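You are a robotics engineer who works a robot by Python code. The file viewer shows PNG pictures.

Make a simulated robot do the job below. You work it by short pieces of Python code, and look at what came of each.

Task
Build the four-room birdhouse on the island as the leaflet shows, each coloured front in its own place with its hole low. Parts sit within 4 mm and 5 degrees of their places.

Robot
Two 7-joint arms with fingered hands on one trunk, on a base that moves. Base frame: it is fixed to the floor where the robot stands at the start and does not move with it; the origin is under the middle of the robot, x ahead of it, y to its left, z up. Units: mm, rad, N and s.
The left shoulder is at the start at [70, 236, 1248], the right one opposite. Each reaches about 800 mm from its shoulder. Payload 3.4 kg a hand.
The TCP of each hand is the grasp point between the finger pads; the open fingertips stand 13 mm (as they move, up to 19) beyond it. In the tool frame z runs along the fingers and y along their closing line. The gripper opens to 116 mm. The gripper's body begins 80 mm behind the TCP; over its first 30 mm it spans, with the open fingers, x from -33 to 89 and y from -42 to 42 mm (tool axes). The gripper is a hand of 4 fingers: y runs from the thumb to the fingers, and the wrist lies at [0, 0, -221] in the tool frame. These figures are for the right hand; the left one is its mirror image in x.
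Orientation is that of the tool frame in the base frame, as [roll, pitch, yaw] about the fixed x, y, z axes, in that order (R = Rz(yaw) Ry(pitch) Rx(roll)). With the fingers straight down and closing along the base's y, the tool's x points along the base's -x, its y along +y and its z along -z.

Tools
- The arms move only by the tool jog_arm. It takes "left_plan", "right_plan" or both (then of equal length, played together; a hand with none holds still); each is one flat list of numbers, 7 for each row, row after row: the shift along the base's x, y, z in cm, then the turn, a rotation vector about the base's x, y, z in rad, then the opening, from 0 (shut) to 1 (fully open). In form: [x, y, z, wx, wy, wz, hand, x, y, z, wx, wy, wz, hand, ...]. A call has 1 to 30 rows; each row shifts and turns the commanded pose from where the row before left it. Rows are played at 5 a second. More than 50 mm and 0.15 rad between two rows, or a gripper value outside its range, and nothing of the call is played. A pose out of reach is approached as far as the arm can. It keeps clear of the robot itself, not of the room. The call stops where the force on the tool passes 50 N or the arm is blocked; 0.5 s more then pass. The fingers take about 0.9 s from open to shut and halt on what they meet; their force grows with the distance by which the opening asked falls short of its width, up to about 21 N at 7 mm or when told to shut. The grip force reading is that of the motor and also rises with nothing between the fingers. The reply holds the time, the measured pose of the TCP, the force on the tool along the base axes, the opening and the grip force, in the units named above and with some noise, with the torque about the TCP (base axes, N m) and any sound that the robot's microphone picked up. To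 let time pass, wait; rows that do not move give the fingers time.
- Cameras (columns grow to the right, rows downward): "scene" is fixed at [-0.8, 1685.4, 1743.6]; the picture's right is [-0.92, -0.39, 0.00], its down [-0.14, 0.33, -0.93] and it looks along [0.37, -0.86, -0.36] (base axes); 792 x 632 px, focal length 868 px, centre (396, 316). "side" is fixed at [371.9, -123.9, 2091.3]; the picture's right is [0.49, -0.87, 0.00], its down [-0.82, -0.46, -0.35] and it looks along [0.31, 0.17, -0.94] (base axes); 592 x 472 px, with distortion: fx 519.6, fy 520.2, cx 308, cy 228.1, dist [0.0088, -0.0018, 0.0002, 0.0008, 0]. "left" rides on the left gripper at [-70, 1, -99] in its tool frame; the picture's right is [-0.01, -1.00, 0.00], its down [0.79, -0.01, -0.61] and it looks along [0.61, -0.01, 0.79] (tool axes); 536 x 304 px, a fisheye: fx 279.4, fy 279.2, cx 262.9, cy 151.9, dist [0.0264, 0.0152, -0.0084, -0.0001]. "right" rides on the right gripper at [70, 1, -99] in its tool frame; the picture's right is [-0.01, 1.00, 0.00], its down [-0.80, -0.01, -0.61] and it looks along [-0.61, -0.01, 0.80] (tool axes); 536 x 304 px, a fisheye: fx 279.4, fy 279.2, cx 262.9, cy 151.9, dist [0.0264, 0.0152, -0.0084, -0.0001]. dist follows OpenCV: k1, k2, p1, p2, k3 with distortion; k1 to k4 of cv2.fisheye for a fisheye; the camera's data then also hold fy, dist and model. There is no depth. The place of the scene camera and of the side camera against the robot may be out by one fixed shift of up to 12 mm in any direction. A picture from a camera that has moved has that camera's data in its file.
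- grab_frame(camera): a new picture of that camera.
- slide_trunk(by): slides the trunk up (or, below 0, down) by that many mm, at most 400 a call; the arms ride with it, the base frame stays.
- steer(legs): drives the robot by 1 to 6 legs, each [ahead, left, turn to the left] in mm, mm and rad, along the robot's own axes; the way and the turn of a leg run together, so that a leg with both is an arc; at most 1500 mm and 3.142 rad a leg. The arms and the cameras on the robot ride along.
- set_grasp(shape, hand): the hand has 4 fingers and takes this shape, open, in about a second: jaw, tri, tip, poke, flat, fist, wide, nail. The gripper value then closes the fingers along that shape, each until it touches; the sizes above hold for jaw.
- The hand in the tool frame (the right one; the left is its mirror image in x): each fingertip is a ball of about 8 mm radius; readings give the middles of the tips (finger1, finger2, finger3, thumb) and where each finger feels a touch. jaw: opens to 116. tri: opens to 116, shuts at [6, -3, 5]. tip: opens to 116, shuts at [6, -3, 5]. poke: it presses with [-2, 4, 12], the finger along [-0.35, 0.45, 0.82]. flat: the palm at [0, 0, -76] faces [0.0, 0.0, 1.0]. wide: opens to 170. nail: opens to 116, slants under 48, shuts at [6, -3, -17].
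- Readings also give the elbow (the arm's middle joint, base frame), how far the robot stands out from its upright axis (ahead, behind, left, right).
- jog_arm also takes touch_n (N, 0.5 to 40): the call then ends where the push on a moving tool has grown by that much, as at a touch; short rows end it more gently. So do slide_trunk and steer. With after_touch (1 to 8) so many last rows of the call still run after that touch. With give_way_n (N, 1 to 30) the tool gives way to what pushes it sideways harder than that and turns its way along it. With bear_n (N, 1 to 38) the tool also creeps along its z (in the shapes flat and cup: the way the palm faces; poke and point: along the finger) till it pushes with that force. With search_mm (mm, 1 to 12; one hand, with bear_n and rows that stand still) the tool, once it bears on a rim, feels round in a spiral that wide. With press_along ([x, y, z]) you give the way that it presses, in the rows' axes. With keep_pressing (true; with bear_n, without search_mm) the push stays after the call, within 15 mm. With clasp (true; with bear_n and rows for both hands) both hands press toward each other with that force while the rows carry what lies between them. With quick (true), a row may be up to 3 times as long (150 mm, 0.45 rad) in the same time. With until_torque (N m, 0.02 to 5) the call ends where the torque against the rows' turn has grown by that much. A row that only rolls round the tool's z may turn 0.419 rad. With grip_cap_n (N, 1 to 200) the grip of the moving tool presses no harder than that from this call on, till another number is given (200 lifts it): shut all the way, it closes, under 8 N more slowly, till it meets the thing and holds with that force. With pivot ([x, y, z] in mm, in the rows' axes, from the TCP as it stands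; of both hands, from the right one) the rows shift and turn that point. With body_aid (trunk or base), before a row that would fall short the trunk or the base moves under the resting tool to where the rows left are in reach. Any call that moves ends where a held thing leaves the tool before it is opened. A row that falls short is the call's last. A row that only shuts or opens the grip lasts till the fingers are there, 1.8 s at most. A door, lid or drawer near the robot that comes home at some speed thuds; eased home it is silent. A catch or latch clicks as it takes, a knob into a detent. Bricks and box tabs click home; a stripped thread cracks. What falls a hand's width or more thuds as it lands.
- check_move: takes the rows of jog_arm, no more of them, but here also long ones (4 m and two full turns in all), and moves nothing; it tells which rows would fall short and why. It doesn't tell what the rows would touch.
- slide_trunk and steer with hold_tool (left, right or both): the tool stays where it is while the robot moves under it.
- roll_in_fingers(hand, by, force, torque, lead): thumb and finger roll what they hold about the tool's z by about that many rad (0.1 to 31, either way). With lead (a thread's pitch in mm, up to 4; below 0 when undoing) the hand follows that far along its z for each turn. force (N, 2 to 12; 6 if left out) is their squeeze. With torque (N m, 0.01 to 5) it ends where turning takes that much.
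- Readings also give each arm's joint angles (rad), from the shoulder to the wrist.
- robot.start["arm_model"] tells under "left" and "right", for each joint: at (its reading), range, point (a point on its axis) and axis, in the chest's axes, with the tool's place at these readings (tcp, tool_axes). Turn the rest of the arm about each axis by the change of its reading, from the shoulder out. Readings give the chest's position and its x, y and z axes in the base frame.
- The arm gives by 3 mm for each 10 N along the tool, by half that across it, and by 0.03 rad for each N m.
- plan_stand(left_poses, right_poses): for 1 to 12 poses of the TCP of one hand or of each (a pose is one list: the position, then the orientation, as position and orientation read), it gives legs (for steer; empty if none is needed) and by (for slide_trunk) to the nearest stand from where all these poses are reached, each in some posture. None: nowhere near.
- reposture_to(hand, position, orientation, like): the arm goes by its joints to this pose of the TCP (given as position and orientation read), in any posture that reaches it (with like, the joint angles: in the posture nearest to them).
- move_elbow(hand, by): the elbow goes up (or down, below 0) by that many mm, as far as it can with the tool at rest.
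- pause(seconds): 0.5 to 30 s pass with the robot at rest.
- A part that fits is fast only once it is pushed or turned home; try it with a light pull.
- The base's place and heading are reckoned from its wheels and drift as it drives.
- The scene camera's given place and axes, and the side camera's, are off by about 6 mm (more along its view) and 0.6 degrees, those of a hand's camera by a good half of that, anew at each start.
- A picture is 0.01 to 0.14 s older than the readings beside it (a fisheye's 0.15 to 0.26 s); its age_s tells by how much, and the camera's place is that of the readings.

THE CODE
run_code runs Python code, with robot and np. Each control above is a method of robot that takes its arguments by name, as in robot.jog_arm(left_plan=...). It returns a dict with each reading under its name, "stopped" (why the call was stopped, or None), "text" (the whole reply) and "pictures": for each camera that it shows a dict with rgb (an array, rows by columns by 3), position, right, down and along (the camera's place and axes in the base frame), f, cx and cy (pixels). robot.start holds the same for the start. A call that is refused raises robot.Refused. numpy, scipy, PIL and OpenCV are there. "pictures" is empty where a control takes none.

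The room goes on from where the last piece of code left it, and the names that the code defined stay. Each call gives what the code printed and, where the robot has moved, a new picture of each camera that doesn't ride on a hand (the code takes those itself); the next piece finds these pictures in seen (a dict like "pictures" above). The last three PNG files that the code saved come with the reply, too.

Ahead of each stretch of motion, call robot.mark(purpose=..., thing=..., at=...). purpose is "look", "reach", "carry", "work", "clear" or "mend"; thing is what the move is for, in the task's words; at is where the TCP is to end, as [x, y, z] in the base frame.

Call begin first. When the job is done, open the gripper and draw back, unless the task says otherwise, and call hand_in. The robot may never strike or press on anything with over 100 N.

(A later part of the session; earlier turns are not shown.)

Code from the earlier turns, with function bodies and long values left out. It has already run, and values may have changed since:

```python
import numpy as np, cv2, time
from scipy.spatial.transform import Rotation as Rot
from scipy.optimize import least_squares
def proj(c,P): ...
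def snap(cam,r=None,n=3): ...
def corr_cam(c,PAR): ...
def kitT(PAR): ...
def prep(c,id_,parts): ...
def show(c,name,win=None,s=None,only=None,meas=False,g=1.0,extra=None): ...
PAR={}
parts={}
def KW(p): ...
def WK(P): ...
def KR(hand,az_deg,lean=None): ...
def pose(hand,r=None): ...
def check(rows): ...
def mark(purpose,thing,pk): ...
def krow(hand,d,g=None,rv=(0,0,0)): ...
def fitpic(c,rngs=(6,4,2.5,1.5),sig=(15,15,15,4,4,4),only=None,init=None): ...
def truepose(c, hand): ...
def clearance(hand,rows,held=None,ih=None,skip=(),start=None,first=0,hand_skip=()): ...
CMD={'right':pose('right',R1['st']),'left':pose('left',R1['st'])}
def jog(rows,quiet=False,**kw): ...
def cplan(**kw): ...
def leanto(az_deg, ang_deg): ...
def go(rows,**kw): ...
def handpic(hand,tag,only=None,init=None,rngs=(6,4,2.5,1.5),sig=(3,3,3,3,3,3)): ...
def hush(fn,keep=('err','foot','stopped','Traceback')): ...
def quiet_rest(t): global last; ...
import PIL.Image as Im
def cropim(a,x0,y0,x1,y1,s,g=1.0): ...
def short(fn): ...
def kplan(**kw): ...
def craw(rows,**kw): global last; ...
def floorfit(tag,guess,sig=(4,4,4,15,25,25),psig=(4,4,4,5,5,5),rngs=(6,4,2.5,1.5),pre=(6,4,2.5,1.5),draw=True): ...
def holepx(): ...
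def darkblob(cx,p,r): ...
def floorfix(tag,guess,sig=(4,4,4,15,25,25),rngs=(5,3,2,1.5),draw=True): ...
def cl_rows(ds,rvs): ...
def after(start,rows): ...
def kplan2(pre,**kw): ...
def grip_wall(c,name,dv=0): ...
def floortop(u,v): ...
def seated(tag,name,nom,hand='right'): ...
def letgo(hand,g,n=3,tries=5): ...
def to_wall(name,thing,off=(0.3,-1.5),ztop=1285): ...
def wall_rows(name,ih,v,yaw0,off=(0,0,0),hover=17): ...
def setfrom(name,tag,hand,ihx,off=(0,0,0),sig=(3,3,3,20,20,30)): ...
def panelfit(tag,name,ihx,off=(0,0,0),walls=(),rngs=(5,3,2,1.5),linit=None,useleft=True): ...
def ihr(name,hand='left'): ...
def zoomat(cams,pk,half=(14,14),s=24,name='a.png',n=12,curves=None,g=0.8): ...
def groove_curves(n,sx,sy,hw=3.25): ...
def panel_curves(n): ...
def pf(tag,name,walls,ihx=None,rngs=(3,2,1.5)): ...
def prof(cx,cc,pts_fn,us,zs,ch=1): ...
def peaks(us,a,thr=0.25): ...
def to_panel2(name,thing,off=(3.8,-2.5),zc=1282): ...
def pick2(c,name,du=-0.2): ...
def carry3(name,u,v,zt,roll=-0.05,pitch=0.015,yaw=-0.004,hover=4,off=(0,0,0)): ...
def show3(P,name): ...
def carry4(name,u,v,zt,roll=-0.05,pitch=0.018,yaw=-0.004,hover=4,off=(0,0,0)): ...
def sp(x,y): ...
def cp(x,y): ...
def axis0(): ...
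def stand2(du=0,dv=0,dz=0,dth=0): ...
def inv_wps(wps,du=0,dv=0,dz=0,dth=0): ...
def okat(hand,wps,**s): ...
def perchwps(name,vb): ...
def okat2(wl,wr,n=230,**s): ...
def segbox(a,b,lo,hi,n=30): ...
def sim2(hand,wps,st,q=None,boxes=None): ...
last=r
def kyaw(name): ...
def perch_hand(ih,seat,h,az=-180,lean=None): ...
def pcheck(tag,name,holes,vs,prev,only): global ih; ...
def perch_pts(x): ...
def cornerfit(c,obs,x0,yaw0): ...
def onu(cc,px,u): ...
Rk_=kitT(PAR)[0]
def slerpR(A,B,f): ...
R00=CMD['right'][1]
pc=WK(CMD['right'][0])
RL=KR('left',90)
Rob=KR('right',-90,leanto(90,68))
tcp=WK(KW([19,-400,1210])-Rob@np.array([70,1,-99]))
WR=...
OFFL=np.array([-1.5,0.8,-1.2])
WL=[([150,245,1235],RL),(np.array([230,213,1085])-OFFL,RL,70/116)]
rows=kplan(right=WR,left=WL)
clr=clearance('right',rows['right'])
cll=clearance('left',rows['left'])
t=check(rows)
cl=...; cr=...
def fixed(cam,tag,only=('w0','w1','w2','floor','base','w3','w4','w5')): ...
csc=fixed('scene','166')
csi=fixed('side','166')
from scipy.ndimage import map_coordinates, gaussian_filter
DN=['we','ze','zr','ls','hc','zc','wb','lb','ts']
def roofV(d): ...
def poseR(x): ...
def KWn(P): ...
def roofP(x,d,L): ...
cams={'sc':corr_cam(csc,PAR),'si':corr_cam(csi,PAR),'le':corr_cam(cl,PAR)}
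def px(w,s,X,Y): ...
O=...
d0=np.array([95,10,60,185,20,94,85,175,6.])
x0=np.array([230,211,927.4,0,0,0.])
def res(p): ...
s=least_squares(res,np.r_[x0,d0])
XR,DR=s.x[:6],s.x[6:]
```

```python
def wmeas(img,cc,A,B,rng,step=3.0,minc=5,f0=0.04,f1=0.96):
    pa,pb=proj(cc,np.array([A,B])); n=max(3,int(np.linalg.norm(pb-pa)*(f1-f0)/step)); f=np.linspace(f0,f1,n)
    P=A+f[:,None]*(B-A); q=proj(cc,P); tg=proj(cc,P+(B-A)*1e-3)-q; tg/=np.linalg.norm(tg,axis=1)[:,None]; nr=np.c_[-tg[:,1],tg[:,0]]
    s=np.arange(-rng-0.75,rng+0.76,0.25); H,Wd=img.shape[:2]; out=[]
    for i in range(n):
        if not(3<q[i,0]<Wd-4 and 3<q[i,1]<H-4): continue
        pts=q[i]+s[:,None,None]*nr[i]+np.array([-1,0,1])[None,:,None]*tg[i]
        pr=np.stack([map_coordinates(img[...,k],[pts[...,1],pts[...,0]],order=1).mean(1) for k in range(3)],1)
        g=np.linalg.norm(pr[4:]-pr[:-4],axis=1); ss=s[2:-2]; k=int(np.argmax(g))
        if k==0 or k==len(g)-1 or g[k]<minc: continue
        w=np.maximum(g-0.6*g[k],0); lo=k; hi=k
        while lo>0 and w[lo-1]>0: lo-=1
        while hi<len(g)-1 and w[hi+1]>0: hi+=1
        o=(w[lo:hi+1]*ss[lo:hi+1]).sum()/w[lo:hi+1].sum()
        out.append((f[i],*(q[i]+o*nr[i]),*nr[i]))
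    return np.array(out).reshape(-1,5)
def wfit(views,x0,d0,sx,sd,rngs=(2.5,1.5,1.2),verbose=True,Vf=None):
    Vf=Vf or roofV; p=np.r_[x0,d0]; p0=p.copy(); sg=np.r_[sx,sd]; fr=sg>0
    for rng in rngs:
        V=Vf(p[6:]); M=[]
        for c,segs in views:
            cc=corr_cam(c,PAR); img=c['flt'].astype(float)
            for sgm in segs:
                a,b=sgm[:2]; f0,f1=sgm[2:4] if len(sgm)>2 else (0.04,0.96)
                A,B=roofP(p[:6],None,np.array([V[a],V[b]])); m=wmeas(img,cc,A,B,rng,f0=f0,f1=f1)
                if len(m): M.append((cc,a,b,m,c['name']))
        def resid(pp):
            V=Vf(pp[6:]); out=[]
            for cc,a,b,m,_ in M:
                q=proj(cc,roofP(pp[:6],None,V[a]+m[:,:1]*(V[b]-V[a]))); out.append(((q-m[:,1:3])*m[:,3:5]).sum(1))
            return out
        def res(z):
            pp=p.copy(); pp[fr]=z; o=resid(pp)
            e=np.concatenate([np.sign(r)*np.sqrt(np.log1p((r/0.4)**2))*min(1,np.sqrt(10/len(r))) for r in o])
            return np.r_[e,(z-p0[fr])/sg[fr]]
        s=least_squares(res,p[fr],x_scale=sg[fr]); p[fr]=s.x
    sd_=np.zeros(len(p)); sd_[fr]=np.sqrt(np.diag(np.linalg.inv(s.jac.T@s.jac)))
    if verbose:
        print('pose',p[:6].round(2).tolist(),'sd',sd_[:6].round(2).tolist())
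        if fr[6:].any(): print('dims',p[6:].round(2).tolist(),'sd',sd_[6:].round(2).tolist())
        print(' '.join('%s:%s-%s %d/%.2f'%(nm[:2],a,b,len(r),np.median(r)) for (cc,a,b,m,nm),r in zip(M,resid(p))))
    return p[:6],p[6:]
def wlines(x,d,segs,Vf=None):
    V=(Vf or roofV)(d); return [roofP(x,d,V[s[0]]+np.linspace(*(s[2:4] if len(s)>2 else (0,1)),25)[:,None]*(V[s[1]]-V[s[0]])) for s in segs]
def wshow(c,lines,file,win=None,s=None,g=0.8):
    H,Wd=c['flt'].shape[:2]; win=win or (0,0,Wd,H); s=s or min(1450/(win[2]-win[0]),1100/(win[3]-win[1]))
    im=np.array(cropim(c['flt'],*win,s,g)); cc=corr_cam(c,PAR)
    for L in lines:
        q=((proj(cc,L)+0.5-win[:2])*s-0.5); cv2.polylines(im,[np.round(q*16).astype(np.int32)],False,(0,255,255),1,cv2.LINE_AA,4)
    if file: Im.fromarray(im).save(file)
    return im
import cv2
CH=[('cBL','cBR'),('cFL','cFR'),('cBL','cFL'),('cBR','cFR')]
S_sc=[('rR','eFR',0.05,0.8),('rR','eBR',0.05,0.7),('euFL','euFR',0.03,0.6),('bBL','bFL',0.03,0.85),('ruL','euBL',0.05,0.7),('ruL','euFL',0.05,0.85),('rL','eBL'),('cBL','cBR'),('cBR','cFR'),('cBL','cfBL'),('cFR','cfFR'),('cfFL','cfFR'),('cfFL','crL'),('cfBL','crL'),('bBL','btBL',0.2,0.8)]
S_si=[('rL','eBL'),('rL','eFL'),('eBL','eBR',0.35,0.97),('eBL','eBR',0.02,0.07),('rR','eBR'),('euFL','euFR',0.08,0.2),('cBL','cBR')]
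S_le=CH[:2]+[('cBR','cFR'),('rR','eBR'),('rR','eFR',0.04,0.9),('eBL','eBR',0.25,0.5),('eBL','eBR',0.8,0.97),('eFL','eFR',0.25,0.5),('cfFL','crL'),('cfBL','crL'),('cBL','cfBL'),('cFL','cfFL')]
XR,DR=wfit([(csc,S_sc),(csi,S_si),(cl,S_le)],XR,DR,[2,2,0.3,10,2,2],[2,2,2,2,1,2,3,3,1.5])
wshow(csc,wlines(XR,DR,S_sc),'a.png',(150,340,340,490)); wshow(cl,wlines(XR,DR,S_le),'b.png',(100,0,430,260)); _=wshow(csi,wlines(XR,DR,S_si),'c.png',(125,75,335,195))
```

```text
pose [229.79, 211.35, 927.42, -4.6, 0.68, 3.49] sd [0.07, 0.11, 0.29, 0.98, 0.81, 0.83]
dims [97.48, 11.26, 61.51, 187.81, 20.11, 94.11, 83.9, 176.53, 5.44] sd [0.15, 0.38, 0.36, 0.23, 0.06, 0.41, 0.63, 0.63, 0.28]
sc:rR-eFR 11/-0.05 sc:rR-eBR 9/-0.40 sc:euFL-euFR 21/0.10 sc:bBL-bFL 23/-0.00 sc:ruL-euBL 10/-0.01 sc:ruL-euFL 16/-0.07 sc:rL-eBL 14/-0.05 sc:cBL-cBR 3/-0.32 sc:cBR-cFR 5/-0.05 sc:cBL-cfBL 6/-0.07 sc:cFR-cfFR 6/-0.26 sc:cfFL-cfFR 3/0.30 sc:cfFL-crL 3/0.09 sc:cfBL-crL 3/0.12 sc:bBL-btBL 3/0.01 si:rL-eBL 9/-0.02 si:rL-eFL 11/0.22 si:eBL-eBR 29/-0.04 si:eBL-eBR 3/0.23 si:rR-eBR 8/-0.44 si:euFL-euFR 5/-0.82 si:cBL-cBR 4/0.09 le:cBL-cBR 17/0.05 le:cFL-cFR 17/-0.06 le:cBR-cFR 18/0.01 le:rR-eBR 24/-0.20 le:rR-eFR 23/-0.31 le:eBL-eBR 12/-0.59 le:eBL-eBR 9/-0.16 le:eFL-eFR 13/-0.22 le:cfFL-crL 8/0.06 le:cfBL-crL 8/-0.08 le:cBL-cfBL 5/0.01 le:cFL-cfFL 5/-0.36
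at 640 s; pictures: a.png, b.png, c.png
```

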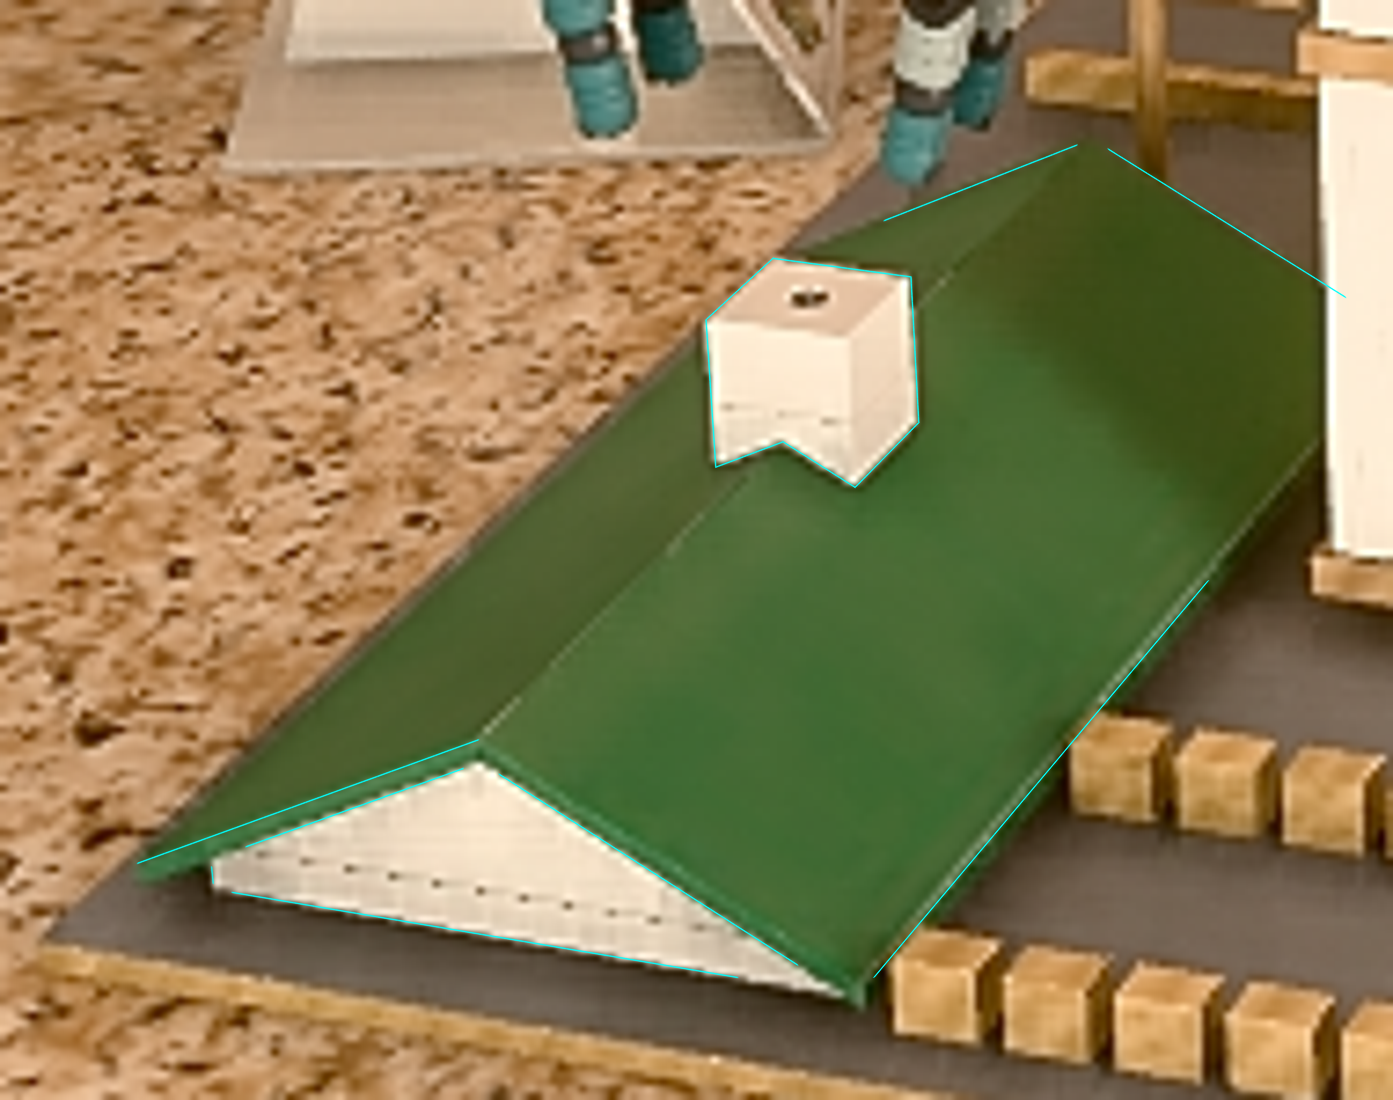

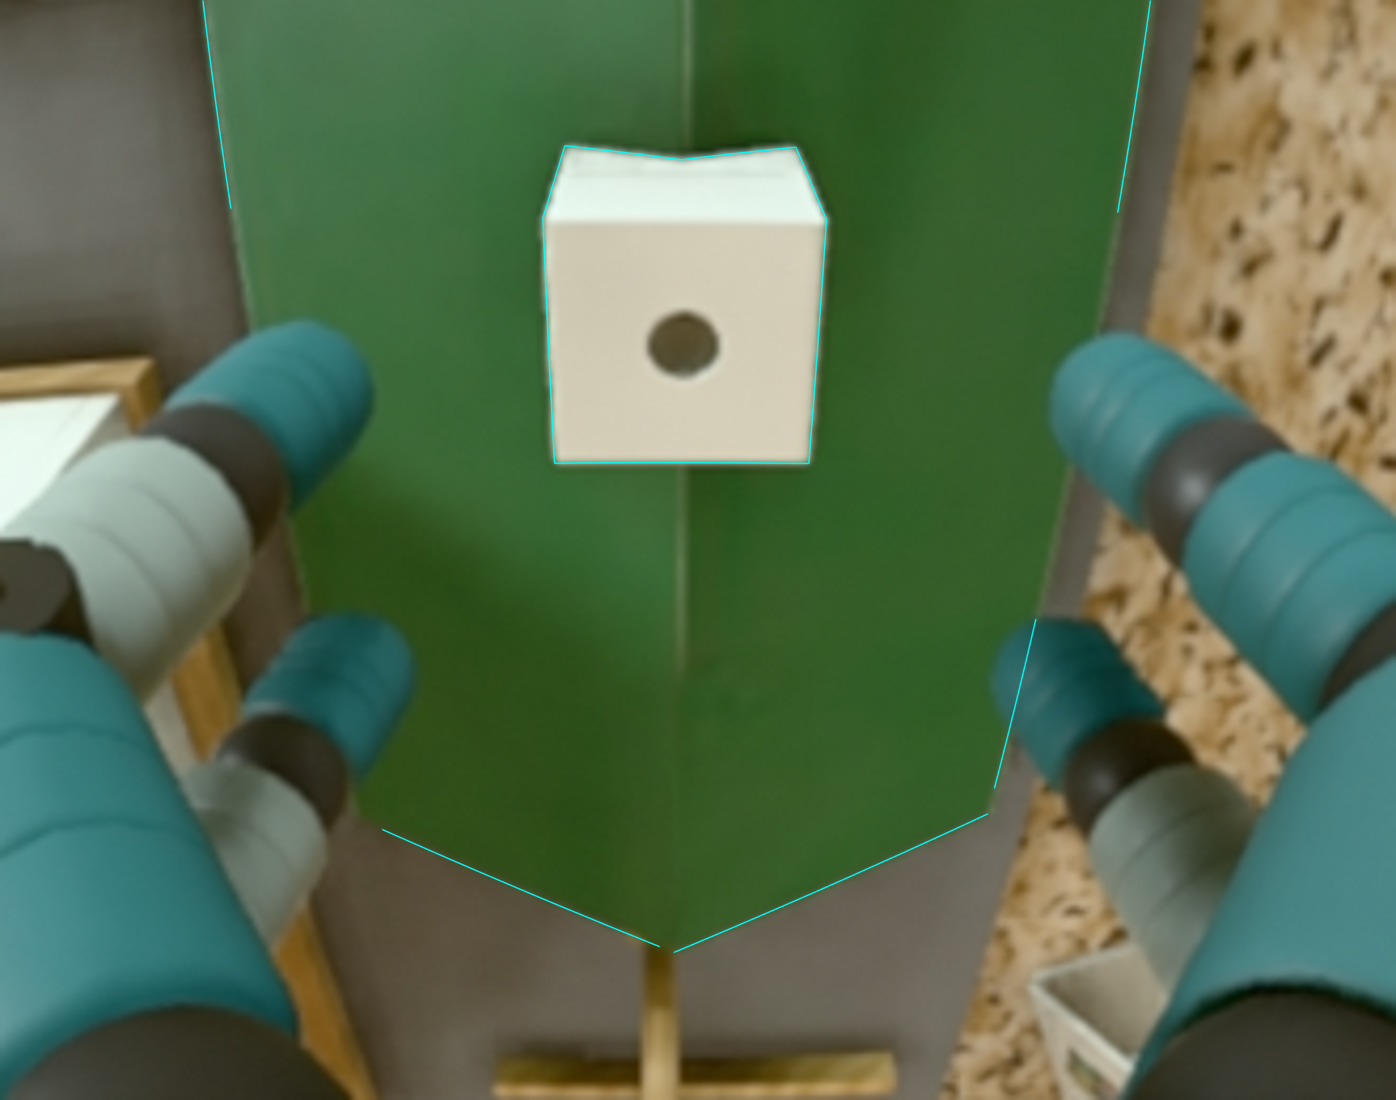

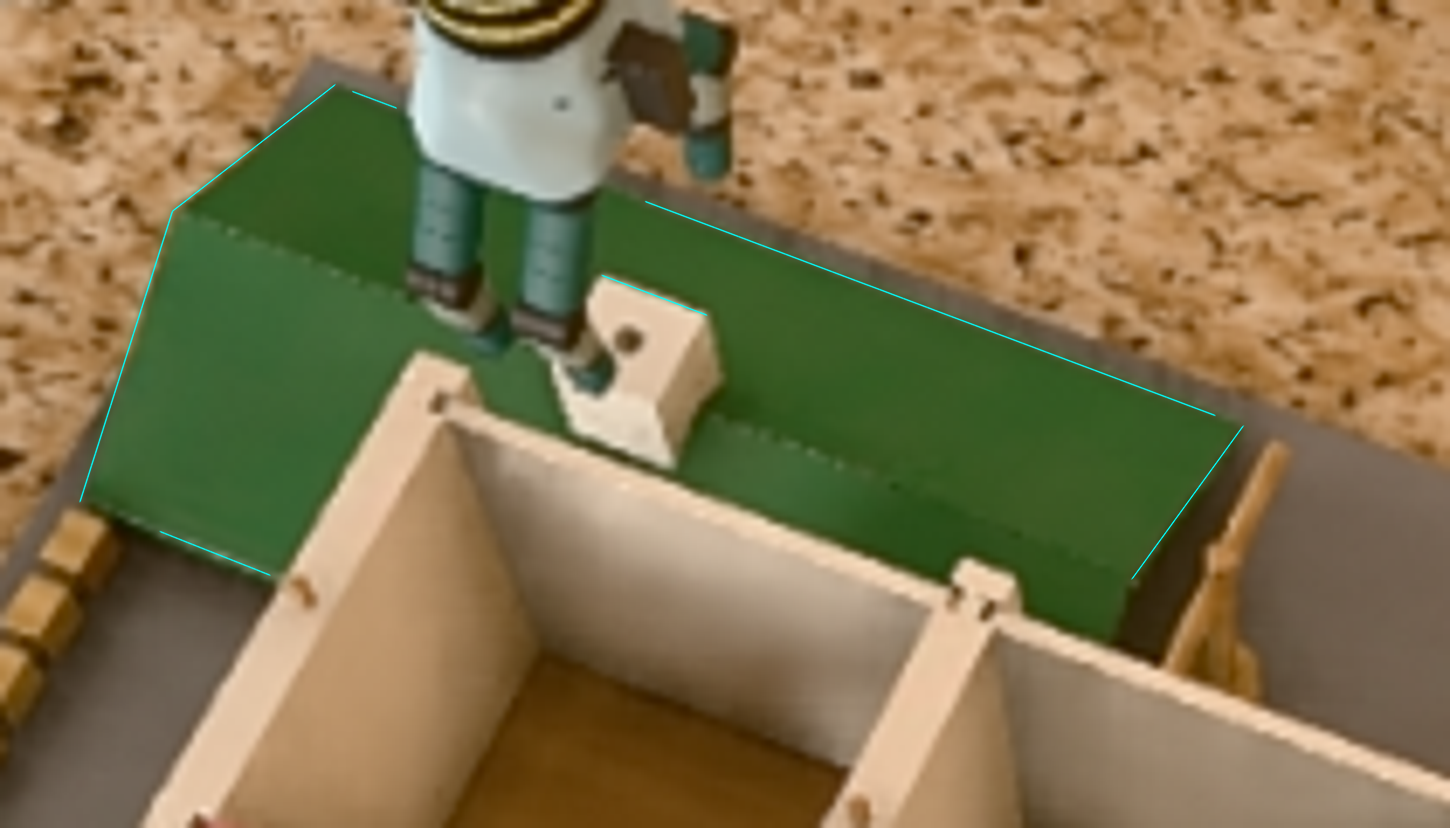

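```python
pt,Rt=truepose(cl,'left'); d=np.array([XR[0],XR[1],1002])-WK(pt); print(d)
rv=Rk_@np.array([0,0.012,-0.002])
short(krow)
rows=np.array([krow('left',d*f,rv=np.array([0,0.012,-0.002])*g) for f,g in ((0.2,0.5),(0.33,0.5),(0.25,0),(0.15,0),(0.07,0))])
rows[:,:2]=0; dd=Rk_@d; rows[0,:2]=dd[:2]/20; rows[1,:2]=dd[:2]/20
print(rows.round(3))
go({'left':rows}); quiet_rest(0.5)
cl=snap('left'); prep(cl,'le167',parts)
fitpic(cl,rngs=(5,3,2,1.5),sig=(3,3,2,3,3,3),only=['base','w3','w4','w5','chim'],init=PAR['pic_le166'])
pt,Rt=truepose(cl,'left'); print(WK(pt).round(2),(Rk_.T@Rt).round(3))
_=wshow(cl,wlines(XR,DR,S_le),'a.png')
```

```text
[ -2.148   0.389 -81.298]
krow (hand, d, g=None, rv=(0, 0, 0)) kitT + NULL PAR () 0 [] =>R np .r_ R np .array + NULL|self d float () @ 10 / R np .array + NULL|self rv float () @ g pop_jump_if_not_none:to L1 OPEN hand [] build_tuple: [] ret g build_tuple: [] ret

[[-0.109  0.007 -1.626 -0.001  0.006 -0.001  0.603]
 [-0.109  0.007 -2.683 -0.001  0.006 -0.001  0.603]
 [ 0.     0.    -2.032  0.     0.     0.     0.603]
 [ 0.     0.    -1.219  0.     0.     0.     0.603]
 [ 0.     0.    -0.569  0.     0.     0.     0.603]]
t 642.3 stopped None
left kit [ 230.81  211.47 1003.9 ] az 89.68 z-axis [0.0046, -0.006, -1.0] F [-0.3 -0.2 -0.1] T [ 0.02 -0.02 -0.03] w 69.1 gf 0.1 q [1.367, 0.794, -1.965, 1.025, -1.401, 1.026, 0.569]
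  | left_fingertips: [[-19.0, 43.1, 5.3], [19.0, 43.0, 4.7], [18.9, -43.0, 5.6], [-18.3, -43.7, 4.5]]
  | left joints allow a turn about the tool's z of: [3.491, -2.443]
res [('le167', 268, 0.57)]
le167 [-0.7   5.41 -2.27 -2.7  -0.66  1.11] [1.32 1.43 0.67 0.17 0.15 0.13]
[ 228.89  211.44 1002.87] [[-0.001 -1.     0.005]
 [-1.     0.001 -0.007]
 [ 0.007 -0.005 -1.   ]]
at 643 s; pictures: scene, side, a.png
```

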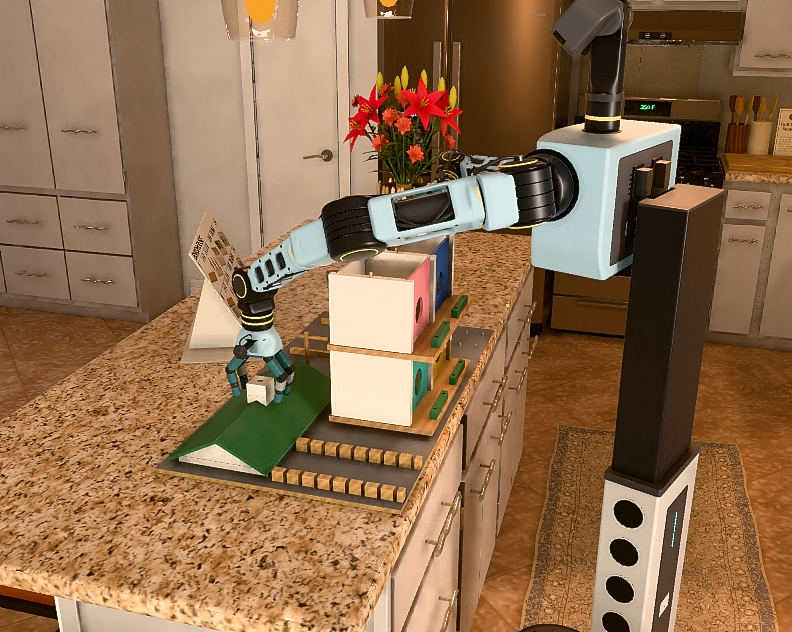

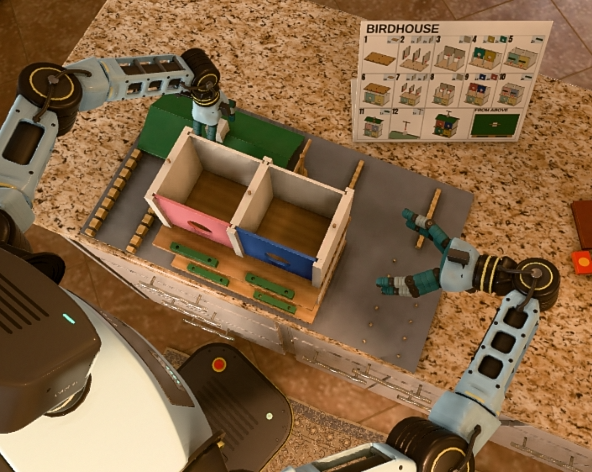

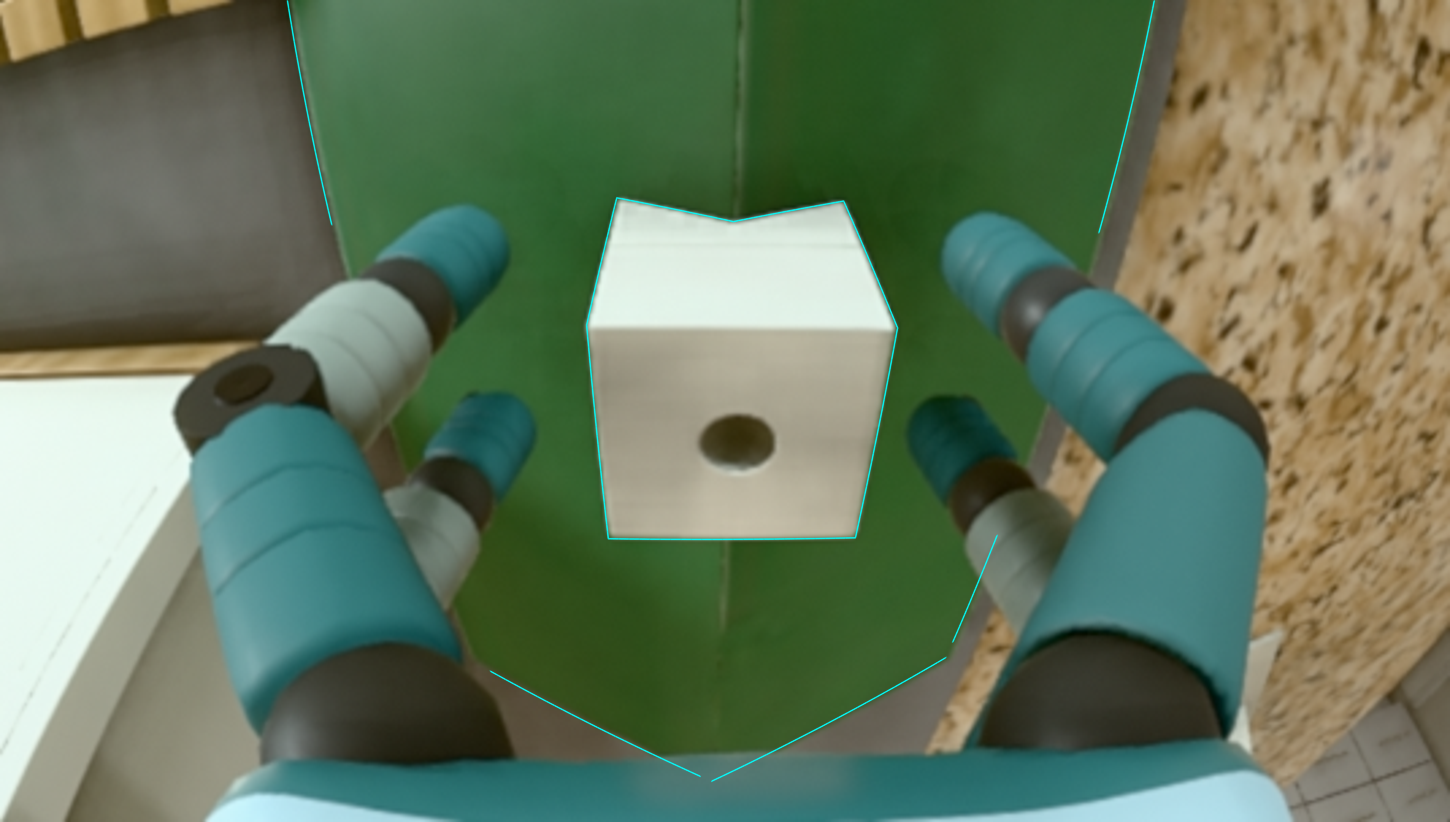

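```python
rows=np.array([krow('left',[1.2,0,0],g=58/116),krow('left',[0,0,0],g=47/116),krow('left',[0,0,0],g=38/116),krow('left',[0,0,0],g=20/116),krow('left',[0,0,0],g=0),krow('left',[0,0,0],g=0)])
r=jog({'left':rows}); quiet_rest(0.5)
print(last.get('left_touch'),last['left_fingertips'],last['left_mean force'],last['left_grip_force'])
cl=snap('left'); Im.fromarray(cl['rgb'].astype('uint8')).resize((1340,760),Im.LANCZOS).save('a.png')
```

```text
t 644.8 stopped None
left kit [ 232.27  211.9  1002.6 ] az 89.79 z-axis [0.0016, -0.006, -1.0] F [-0.1  0.1  0.1] T [-0.01  0.04  0.02] w 35.7 gf 21.0 q [1.361, 0.789, -1.962, 1.011, -1.396, 1.028, 0.559]
  | left_fingertips: [[-18.3, 24.8, 3.9], [18.8, 24.8, 4.6], [18.9, -25.6, 4.3], [-18.2, -25.0, 4.8]]
  | left_touch: [[-19.6, 20.0, 4.5], [19.0, 19.2, 3.4], [19.2, -20.2, 4.3], [-17.4, -20.4, 4.1]]
  | left joints allow a turn about the tool's z of: [3.491, -2.443]
[[-19.8, 19.8, 3.5], [19.3, 20.1, 4.4], [18.9, -20.2, 4.1], [-17.7, -19.9, 4.4]] [[-18.3, 24.8, 3.9], [18.8, 24.8, 4.6], [18.9, -25.6, 4.3], [-18.2, -25.0, 4.8]] [-0.06, 0.23, -0.17] 21.4
at 645 s; pictures: scene, side, a.png
```

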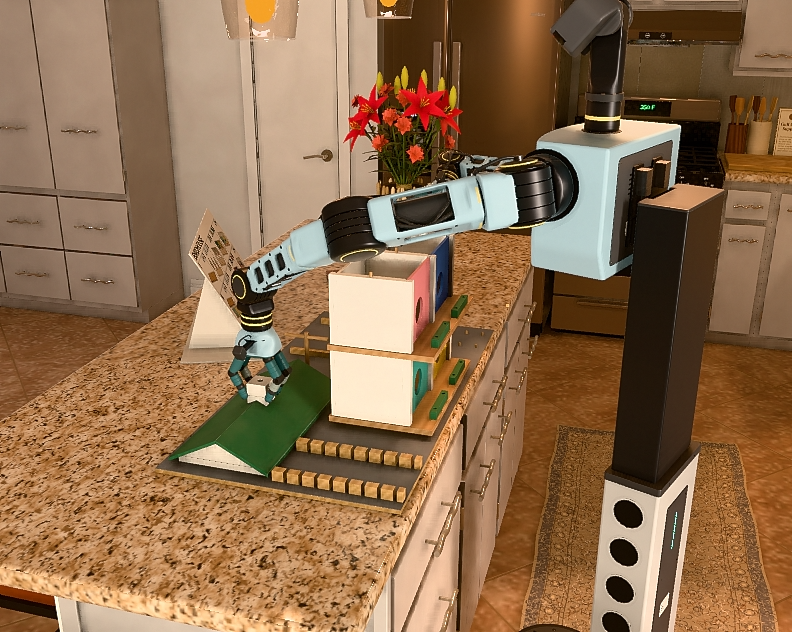

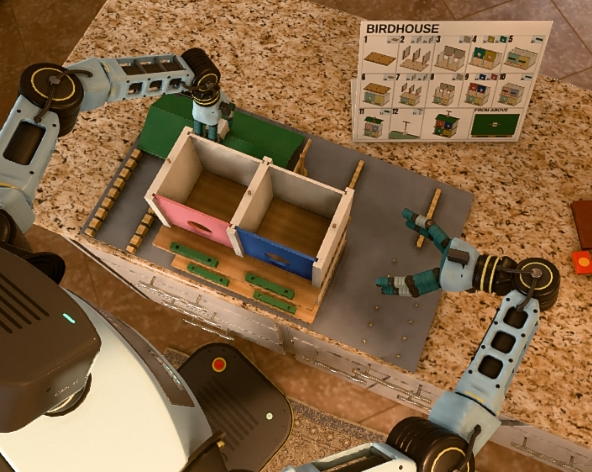

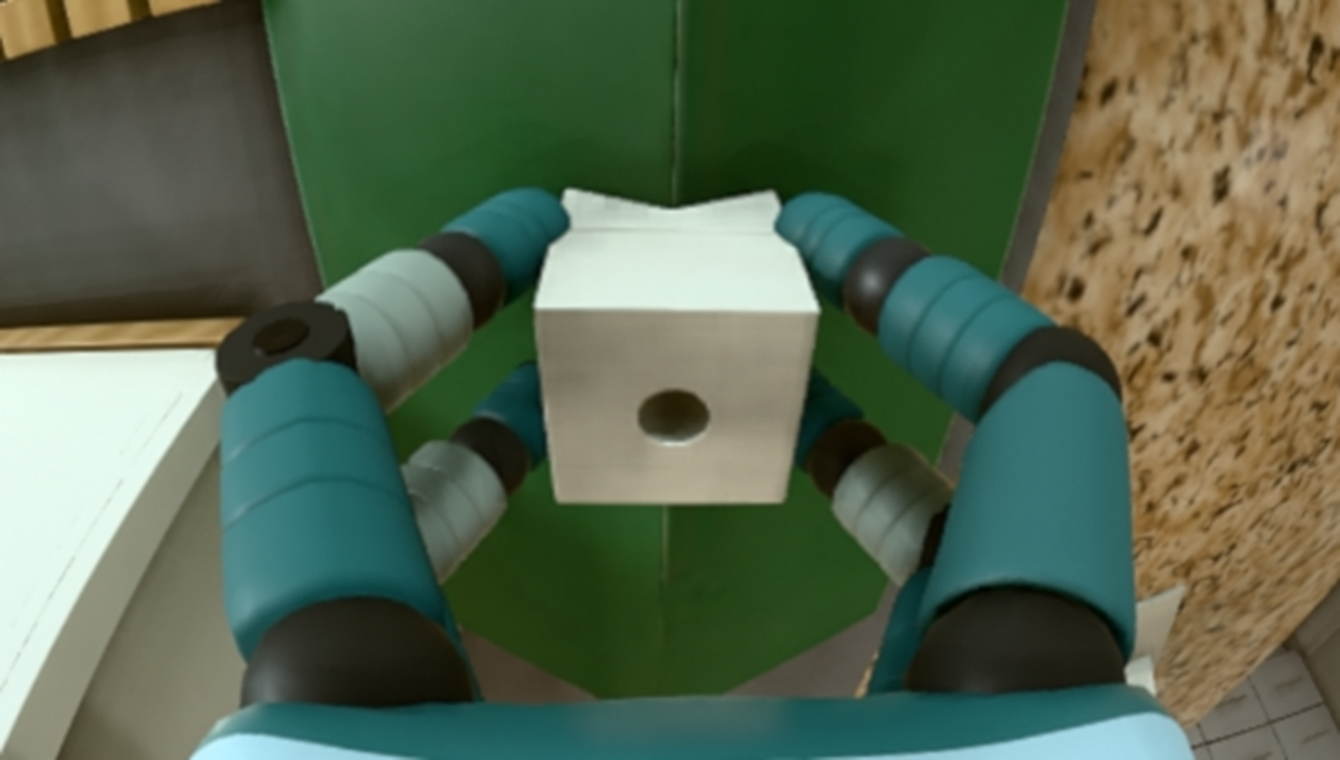

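```python
mark('carry','roof',[21,0,1335])
rows=np.array([krow('left',d) for d in ([0,0,3],[0.7,0.5,5],[1.0,0.7,8],[1.0,0.7,10],[0.5,0.3,9])])
r=jog({'left':rows}); quiet_rest(0.6)
print(last.get('left_touch'),last['left_fingertips'],last['left_mean force'],last['left_wrist_torque'],last['left_grip_force'])
cl2=snap('left'); Im.fromarray(cl2['rgb'].astype('uint8')).resize((1340,760),Im.LANCZOS).save('a.png')
```

```text
t 646.8 stopped None
left kit [ 235.37  215.17 1038.7 ] az 89.85 z-axis [0.0056, -0.005, -1.0] F [ 0.2  0.4 -5.3] T [-0.02 -0.02 -0.03] w 35.7 gf 21.9 q [1.443, 0.848, -1.957, 1.1, -1.419, 1.094, 0.586]
  | left_fingertips: [[-18.3, 24.8, 3.9], [18.8, 24.8, 4.6], [18.9, -25.6, 4.3], [-18.2, -25.0, 4.8]]
  | left_touch: [[-19.0, 19.6, 4.4], [19.3, 20.3, 3.8], [19.3, -19.3, 4.2], [-17.7, -19.7, 4.6]]
  | left joints allow a turn about the tool's z of: [3.491, -2.443]
[[-19.4, 20.2, 4.3], [19.0, 19.7, 4.2], [19.1, -20.0, 4.0], [-18.7, -20.1, 4.3]] [[-18.3, 24.8, 3.9], [18.8, 24.8, 4.6], [18.9, -25.6, 4.3], [-18.2, -25.0, 4.8]] [-0.17, 0.29, -6.09] [-0.01, 0.0, 0.02] 20.4
at 647 s; pictures: scene, side, a.png
```

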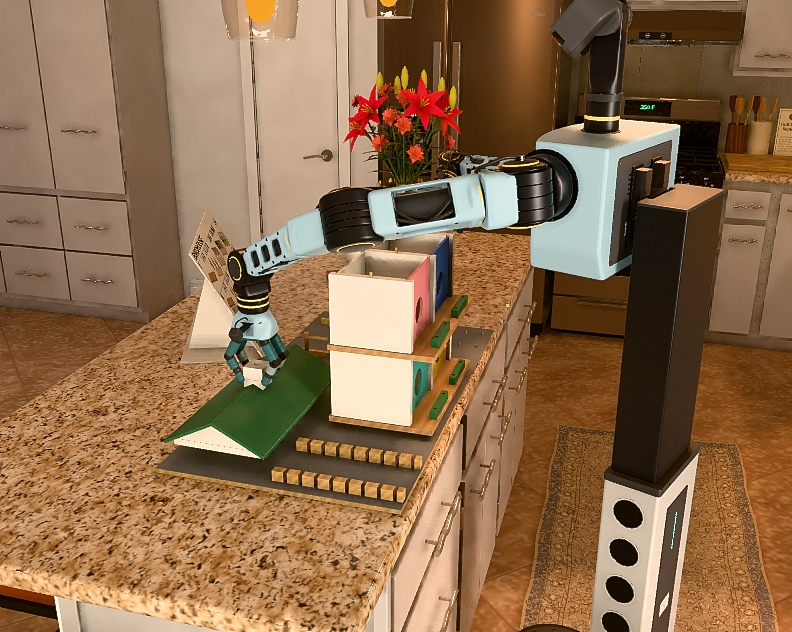

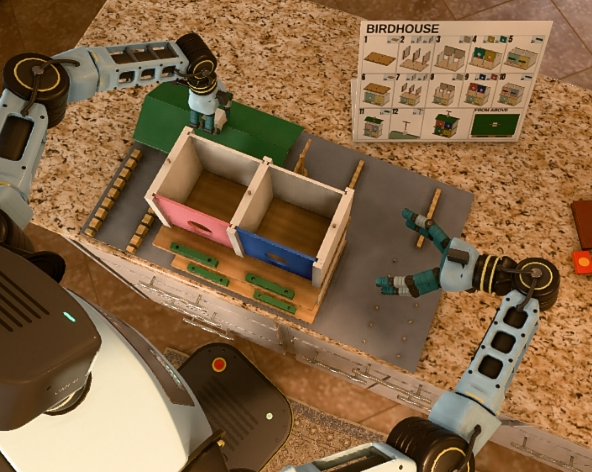

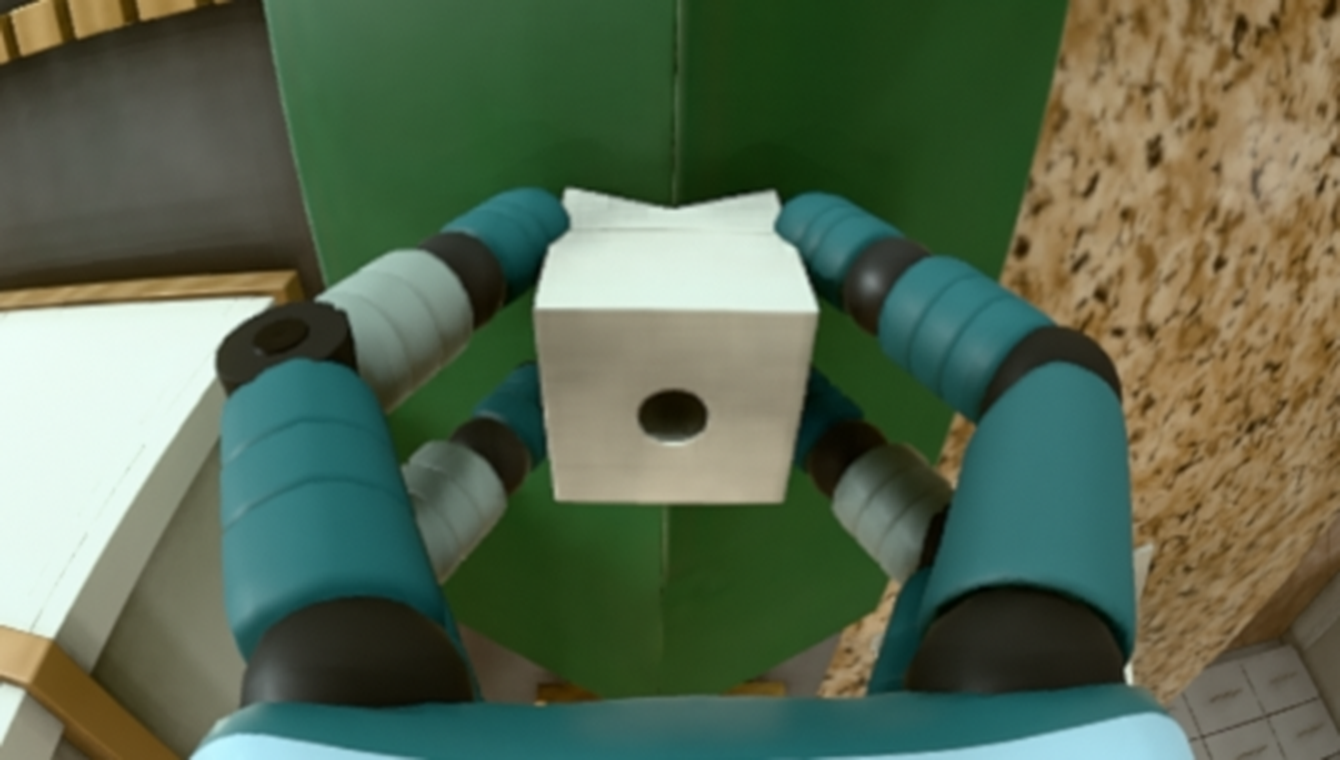

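```python
pc=WK(CMD['left'][0]); Rc=CMD['left'][1]; print(pc)
W=[([pc[0],pc[1],1120],Rc),([pc[0],pc[1],1330],Rc),([200,180,1362],Rc),([21,0,1360],Rk_@Rot.from_rotvec([0,0,0.002]).as_matrix()@Rk_.T@Rc)]
rows=kplan(left=W,v=30) if False else kplan(left=W)
print(rows['left'][:,:3].round(2).tolist())
short(cplan)
def roofclear(rows,hand='left'):
    p=WK(pose(hand)[0]); m=(1e9,0)
    for i,rw in enumerate(rows):
        for k in range(4):
            p=p+Rk_.T@rw[:3]*10/4; lo=p+[-99,-189,-76]; hi=p+[97,189,0]
            for blo,bhi in (([-61,-171,927],[100,171,1251.5]),([-106,-175,927],[104,175,1100]),([170,-25,927],[280,0,1040])):
                g=np.linalg.norm(np.maximum(np.maximum(np.array(blo)-hi,lo-np.array(bhi)),0))
                if g<m[0]: m=(round(g,1),i)
    return m
print(roofclear(rows['left']),check(rows)[:60])
```

```text
[ 233.752  214.789 1039.902]
[[0.0, 0.0, 2.06], [0.0, -0.0, 4.11], [0.0, 0.0, 4.11], [0.0, 0.0, 4.11], [0.0, 0.0, 4.11], [0.0, 0.0, 4.11], [-0.0, -0.0, 4.11], [-1.14, -1.49, 3.5], [-2.25, -2.91, 1.77], [-2.53, -3.23, 0.16], [-2.54, -3.24, -0.03], [-2.54, -3.24, -0.03], [-2.54, -3.24, -0.03], [-2.54, -3.24, -0.03], [-1.78, -2.26, -0.02], [-0.76, -0.97, -0.01]]
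cplan (**kw) mkplan + NULL () 'start' ('left', 'right') get_iter: load_fast_and_clear:h swap: build_map: swap: get_iter: for_iter:to L2 store_fast_load_fast:h, h CMD h [] map_add: jump_backward:to L1 end_for: ; swap: =>h build_map: kw dict_merge: call_function_ex: ret swap: ; swap: =>h reraise:

(np.float64(24.8), 8) every row is in reach
left fingertips at the last pose, as n
at 647 s; pictures: scene, side
```

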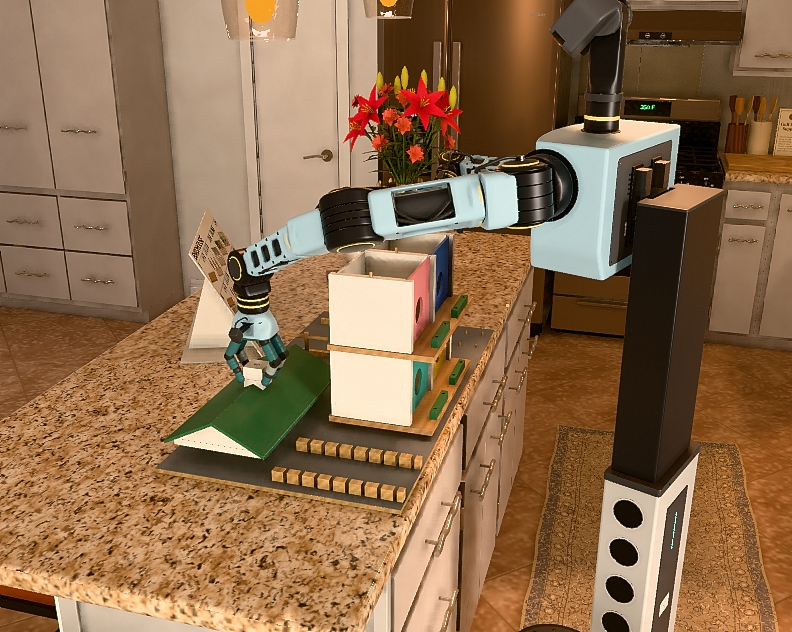

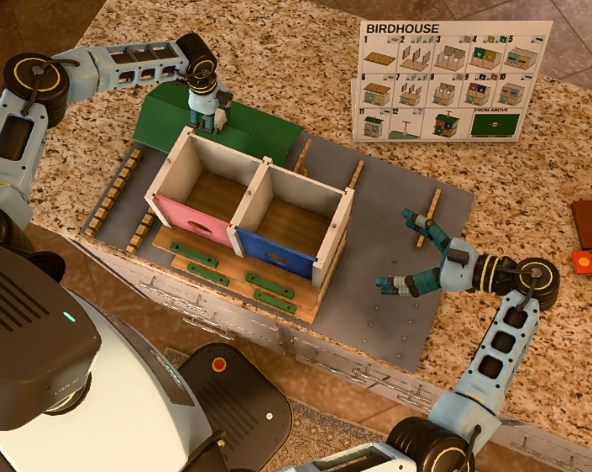

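```python
rows=kplan(left=W,v=3.2); print(rows['left'].shape,roofclear(rows['left']))
assert roofclear(rows['left'])[0]>20
go(rows); quiet_rest(0.8)
print(last.get('left_touch'),last['left_mean force'],last['left_wrist_torque'])
cr=handpic('right','168',only=['w0'],rngs=(3,2,1.5),sig=(1,1,1,1,1,1),init=PAR['pic_ri166'])
cropim(cr['flt'],110,60,420,280,4.6,0.7).save('a.png')
```

```text
(188, 7) (np.float64(25.9), 24)
Traceback (most recent call last):
  File "code323", line 4, in <module>
    go(rows); quiet_rest(0.8)
    ~~^^^^^^
  File "code68", line 3, in go
    t=check(rows); assert 'every row is in reach' in t,t
Refused: plan must be a list of 7 to 210 entries
at 647 s; pictures: none, as the robot has not moved
```

```python
rows=kplan(left=W,v=32); print(rows['left'].shape,roofclear(rows['left']))
assert roofclear(rows['left'])[0]>20 and len(rows['left'])<=30
go(rows); quiet_rest(0.8)
print(last.get('left_touch'),last['left_mean force'],last['left_wrist_torque'])
cr=handpic('right','168',only=['w0'],rngs=(3,2,1.5),sig=(1,1,1,1,1,1),init=PAR['pic_ri166'])
cropim(cr['flt'],110,60,420,280,4.6,0.7).save('a.png')
```

```text
(21, 7) (np.float64(25.4), 10)
t 652.6 stopped None
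left kit [  22.05   -2.32 1359.6 ] az 89.85 z-axis [0.0006, -0.001, -1.0] F [ 0.2  0.3 -6.4] T [0.03 0.01 0.02] w 35.7 gf 20.9 q [2.119, 0.649, -1.731, 1.831, -1.11, 1.628, 1.517]
  | left_fingertips: [[-18.3, 24.8, 3.9], [18.8, 24.8, 4.6], [18.9, -25.6, 4.3], [-18.2, -25.0, 4.8]]
  | left_touch: [[-18.7, 20.4, 3.5], [18.8, 19.8, 3.6], [19.5, -19.7, 3.7], [-17.5, -19.8, 4.5]]
  | left joints allow a turn about the tool's z of: [4.538, -1.571]
[[-19.2, 20.2, 3.3], [17.7, 20.5, 3.8], [19.0, -19.6, 4.8], [-18.1, -20.2, 4.2]] [0.13, 0.12, -5.86] [0.0, 0.0, -0.02]
res [('ri168', 89, 0.28)]
ri168 [ 0.51  0.18  1.02  1.51 -0.95 -3.61] [0.97 0.97 0.92 0.27 0.25 0.28]
true [  18.05 -286.24 1235.48] az -90.03 [-0.002  0.928 -0.372] offset [-1.56 -3.2  -1.92]
at 653 s; pictures: scene, side, a.png
```

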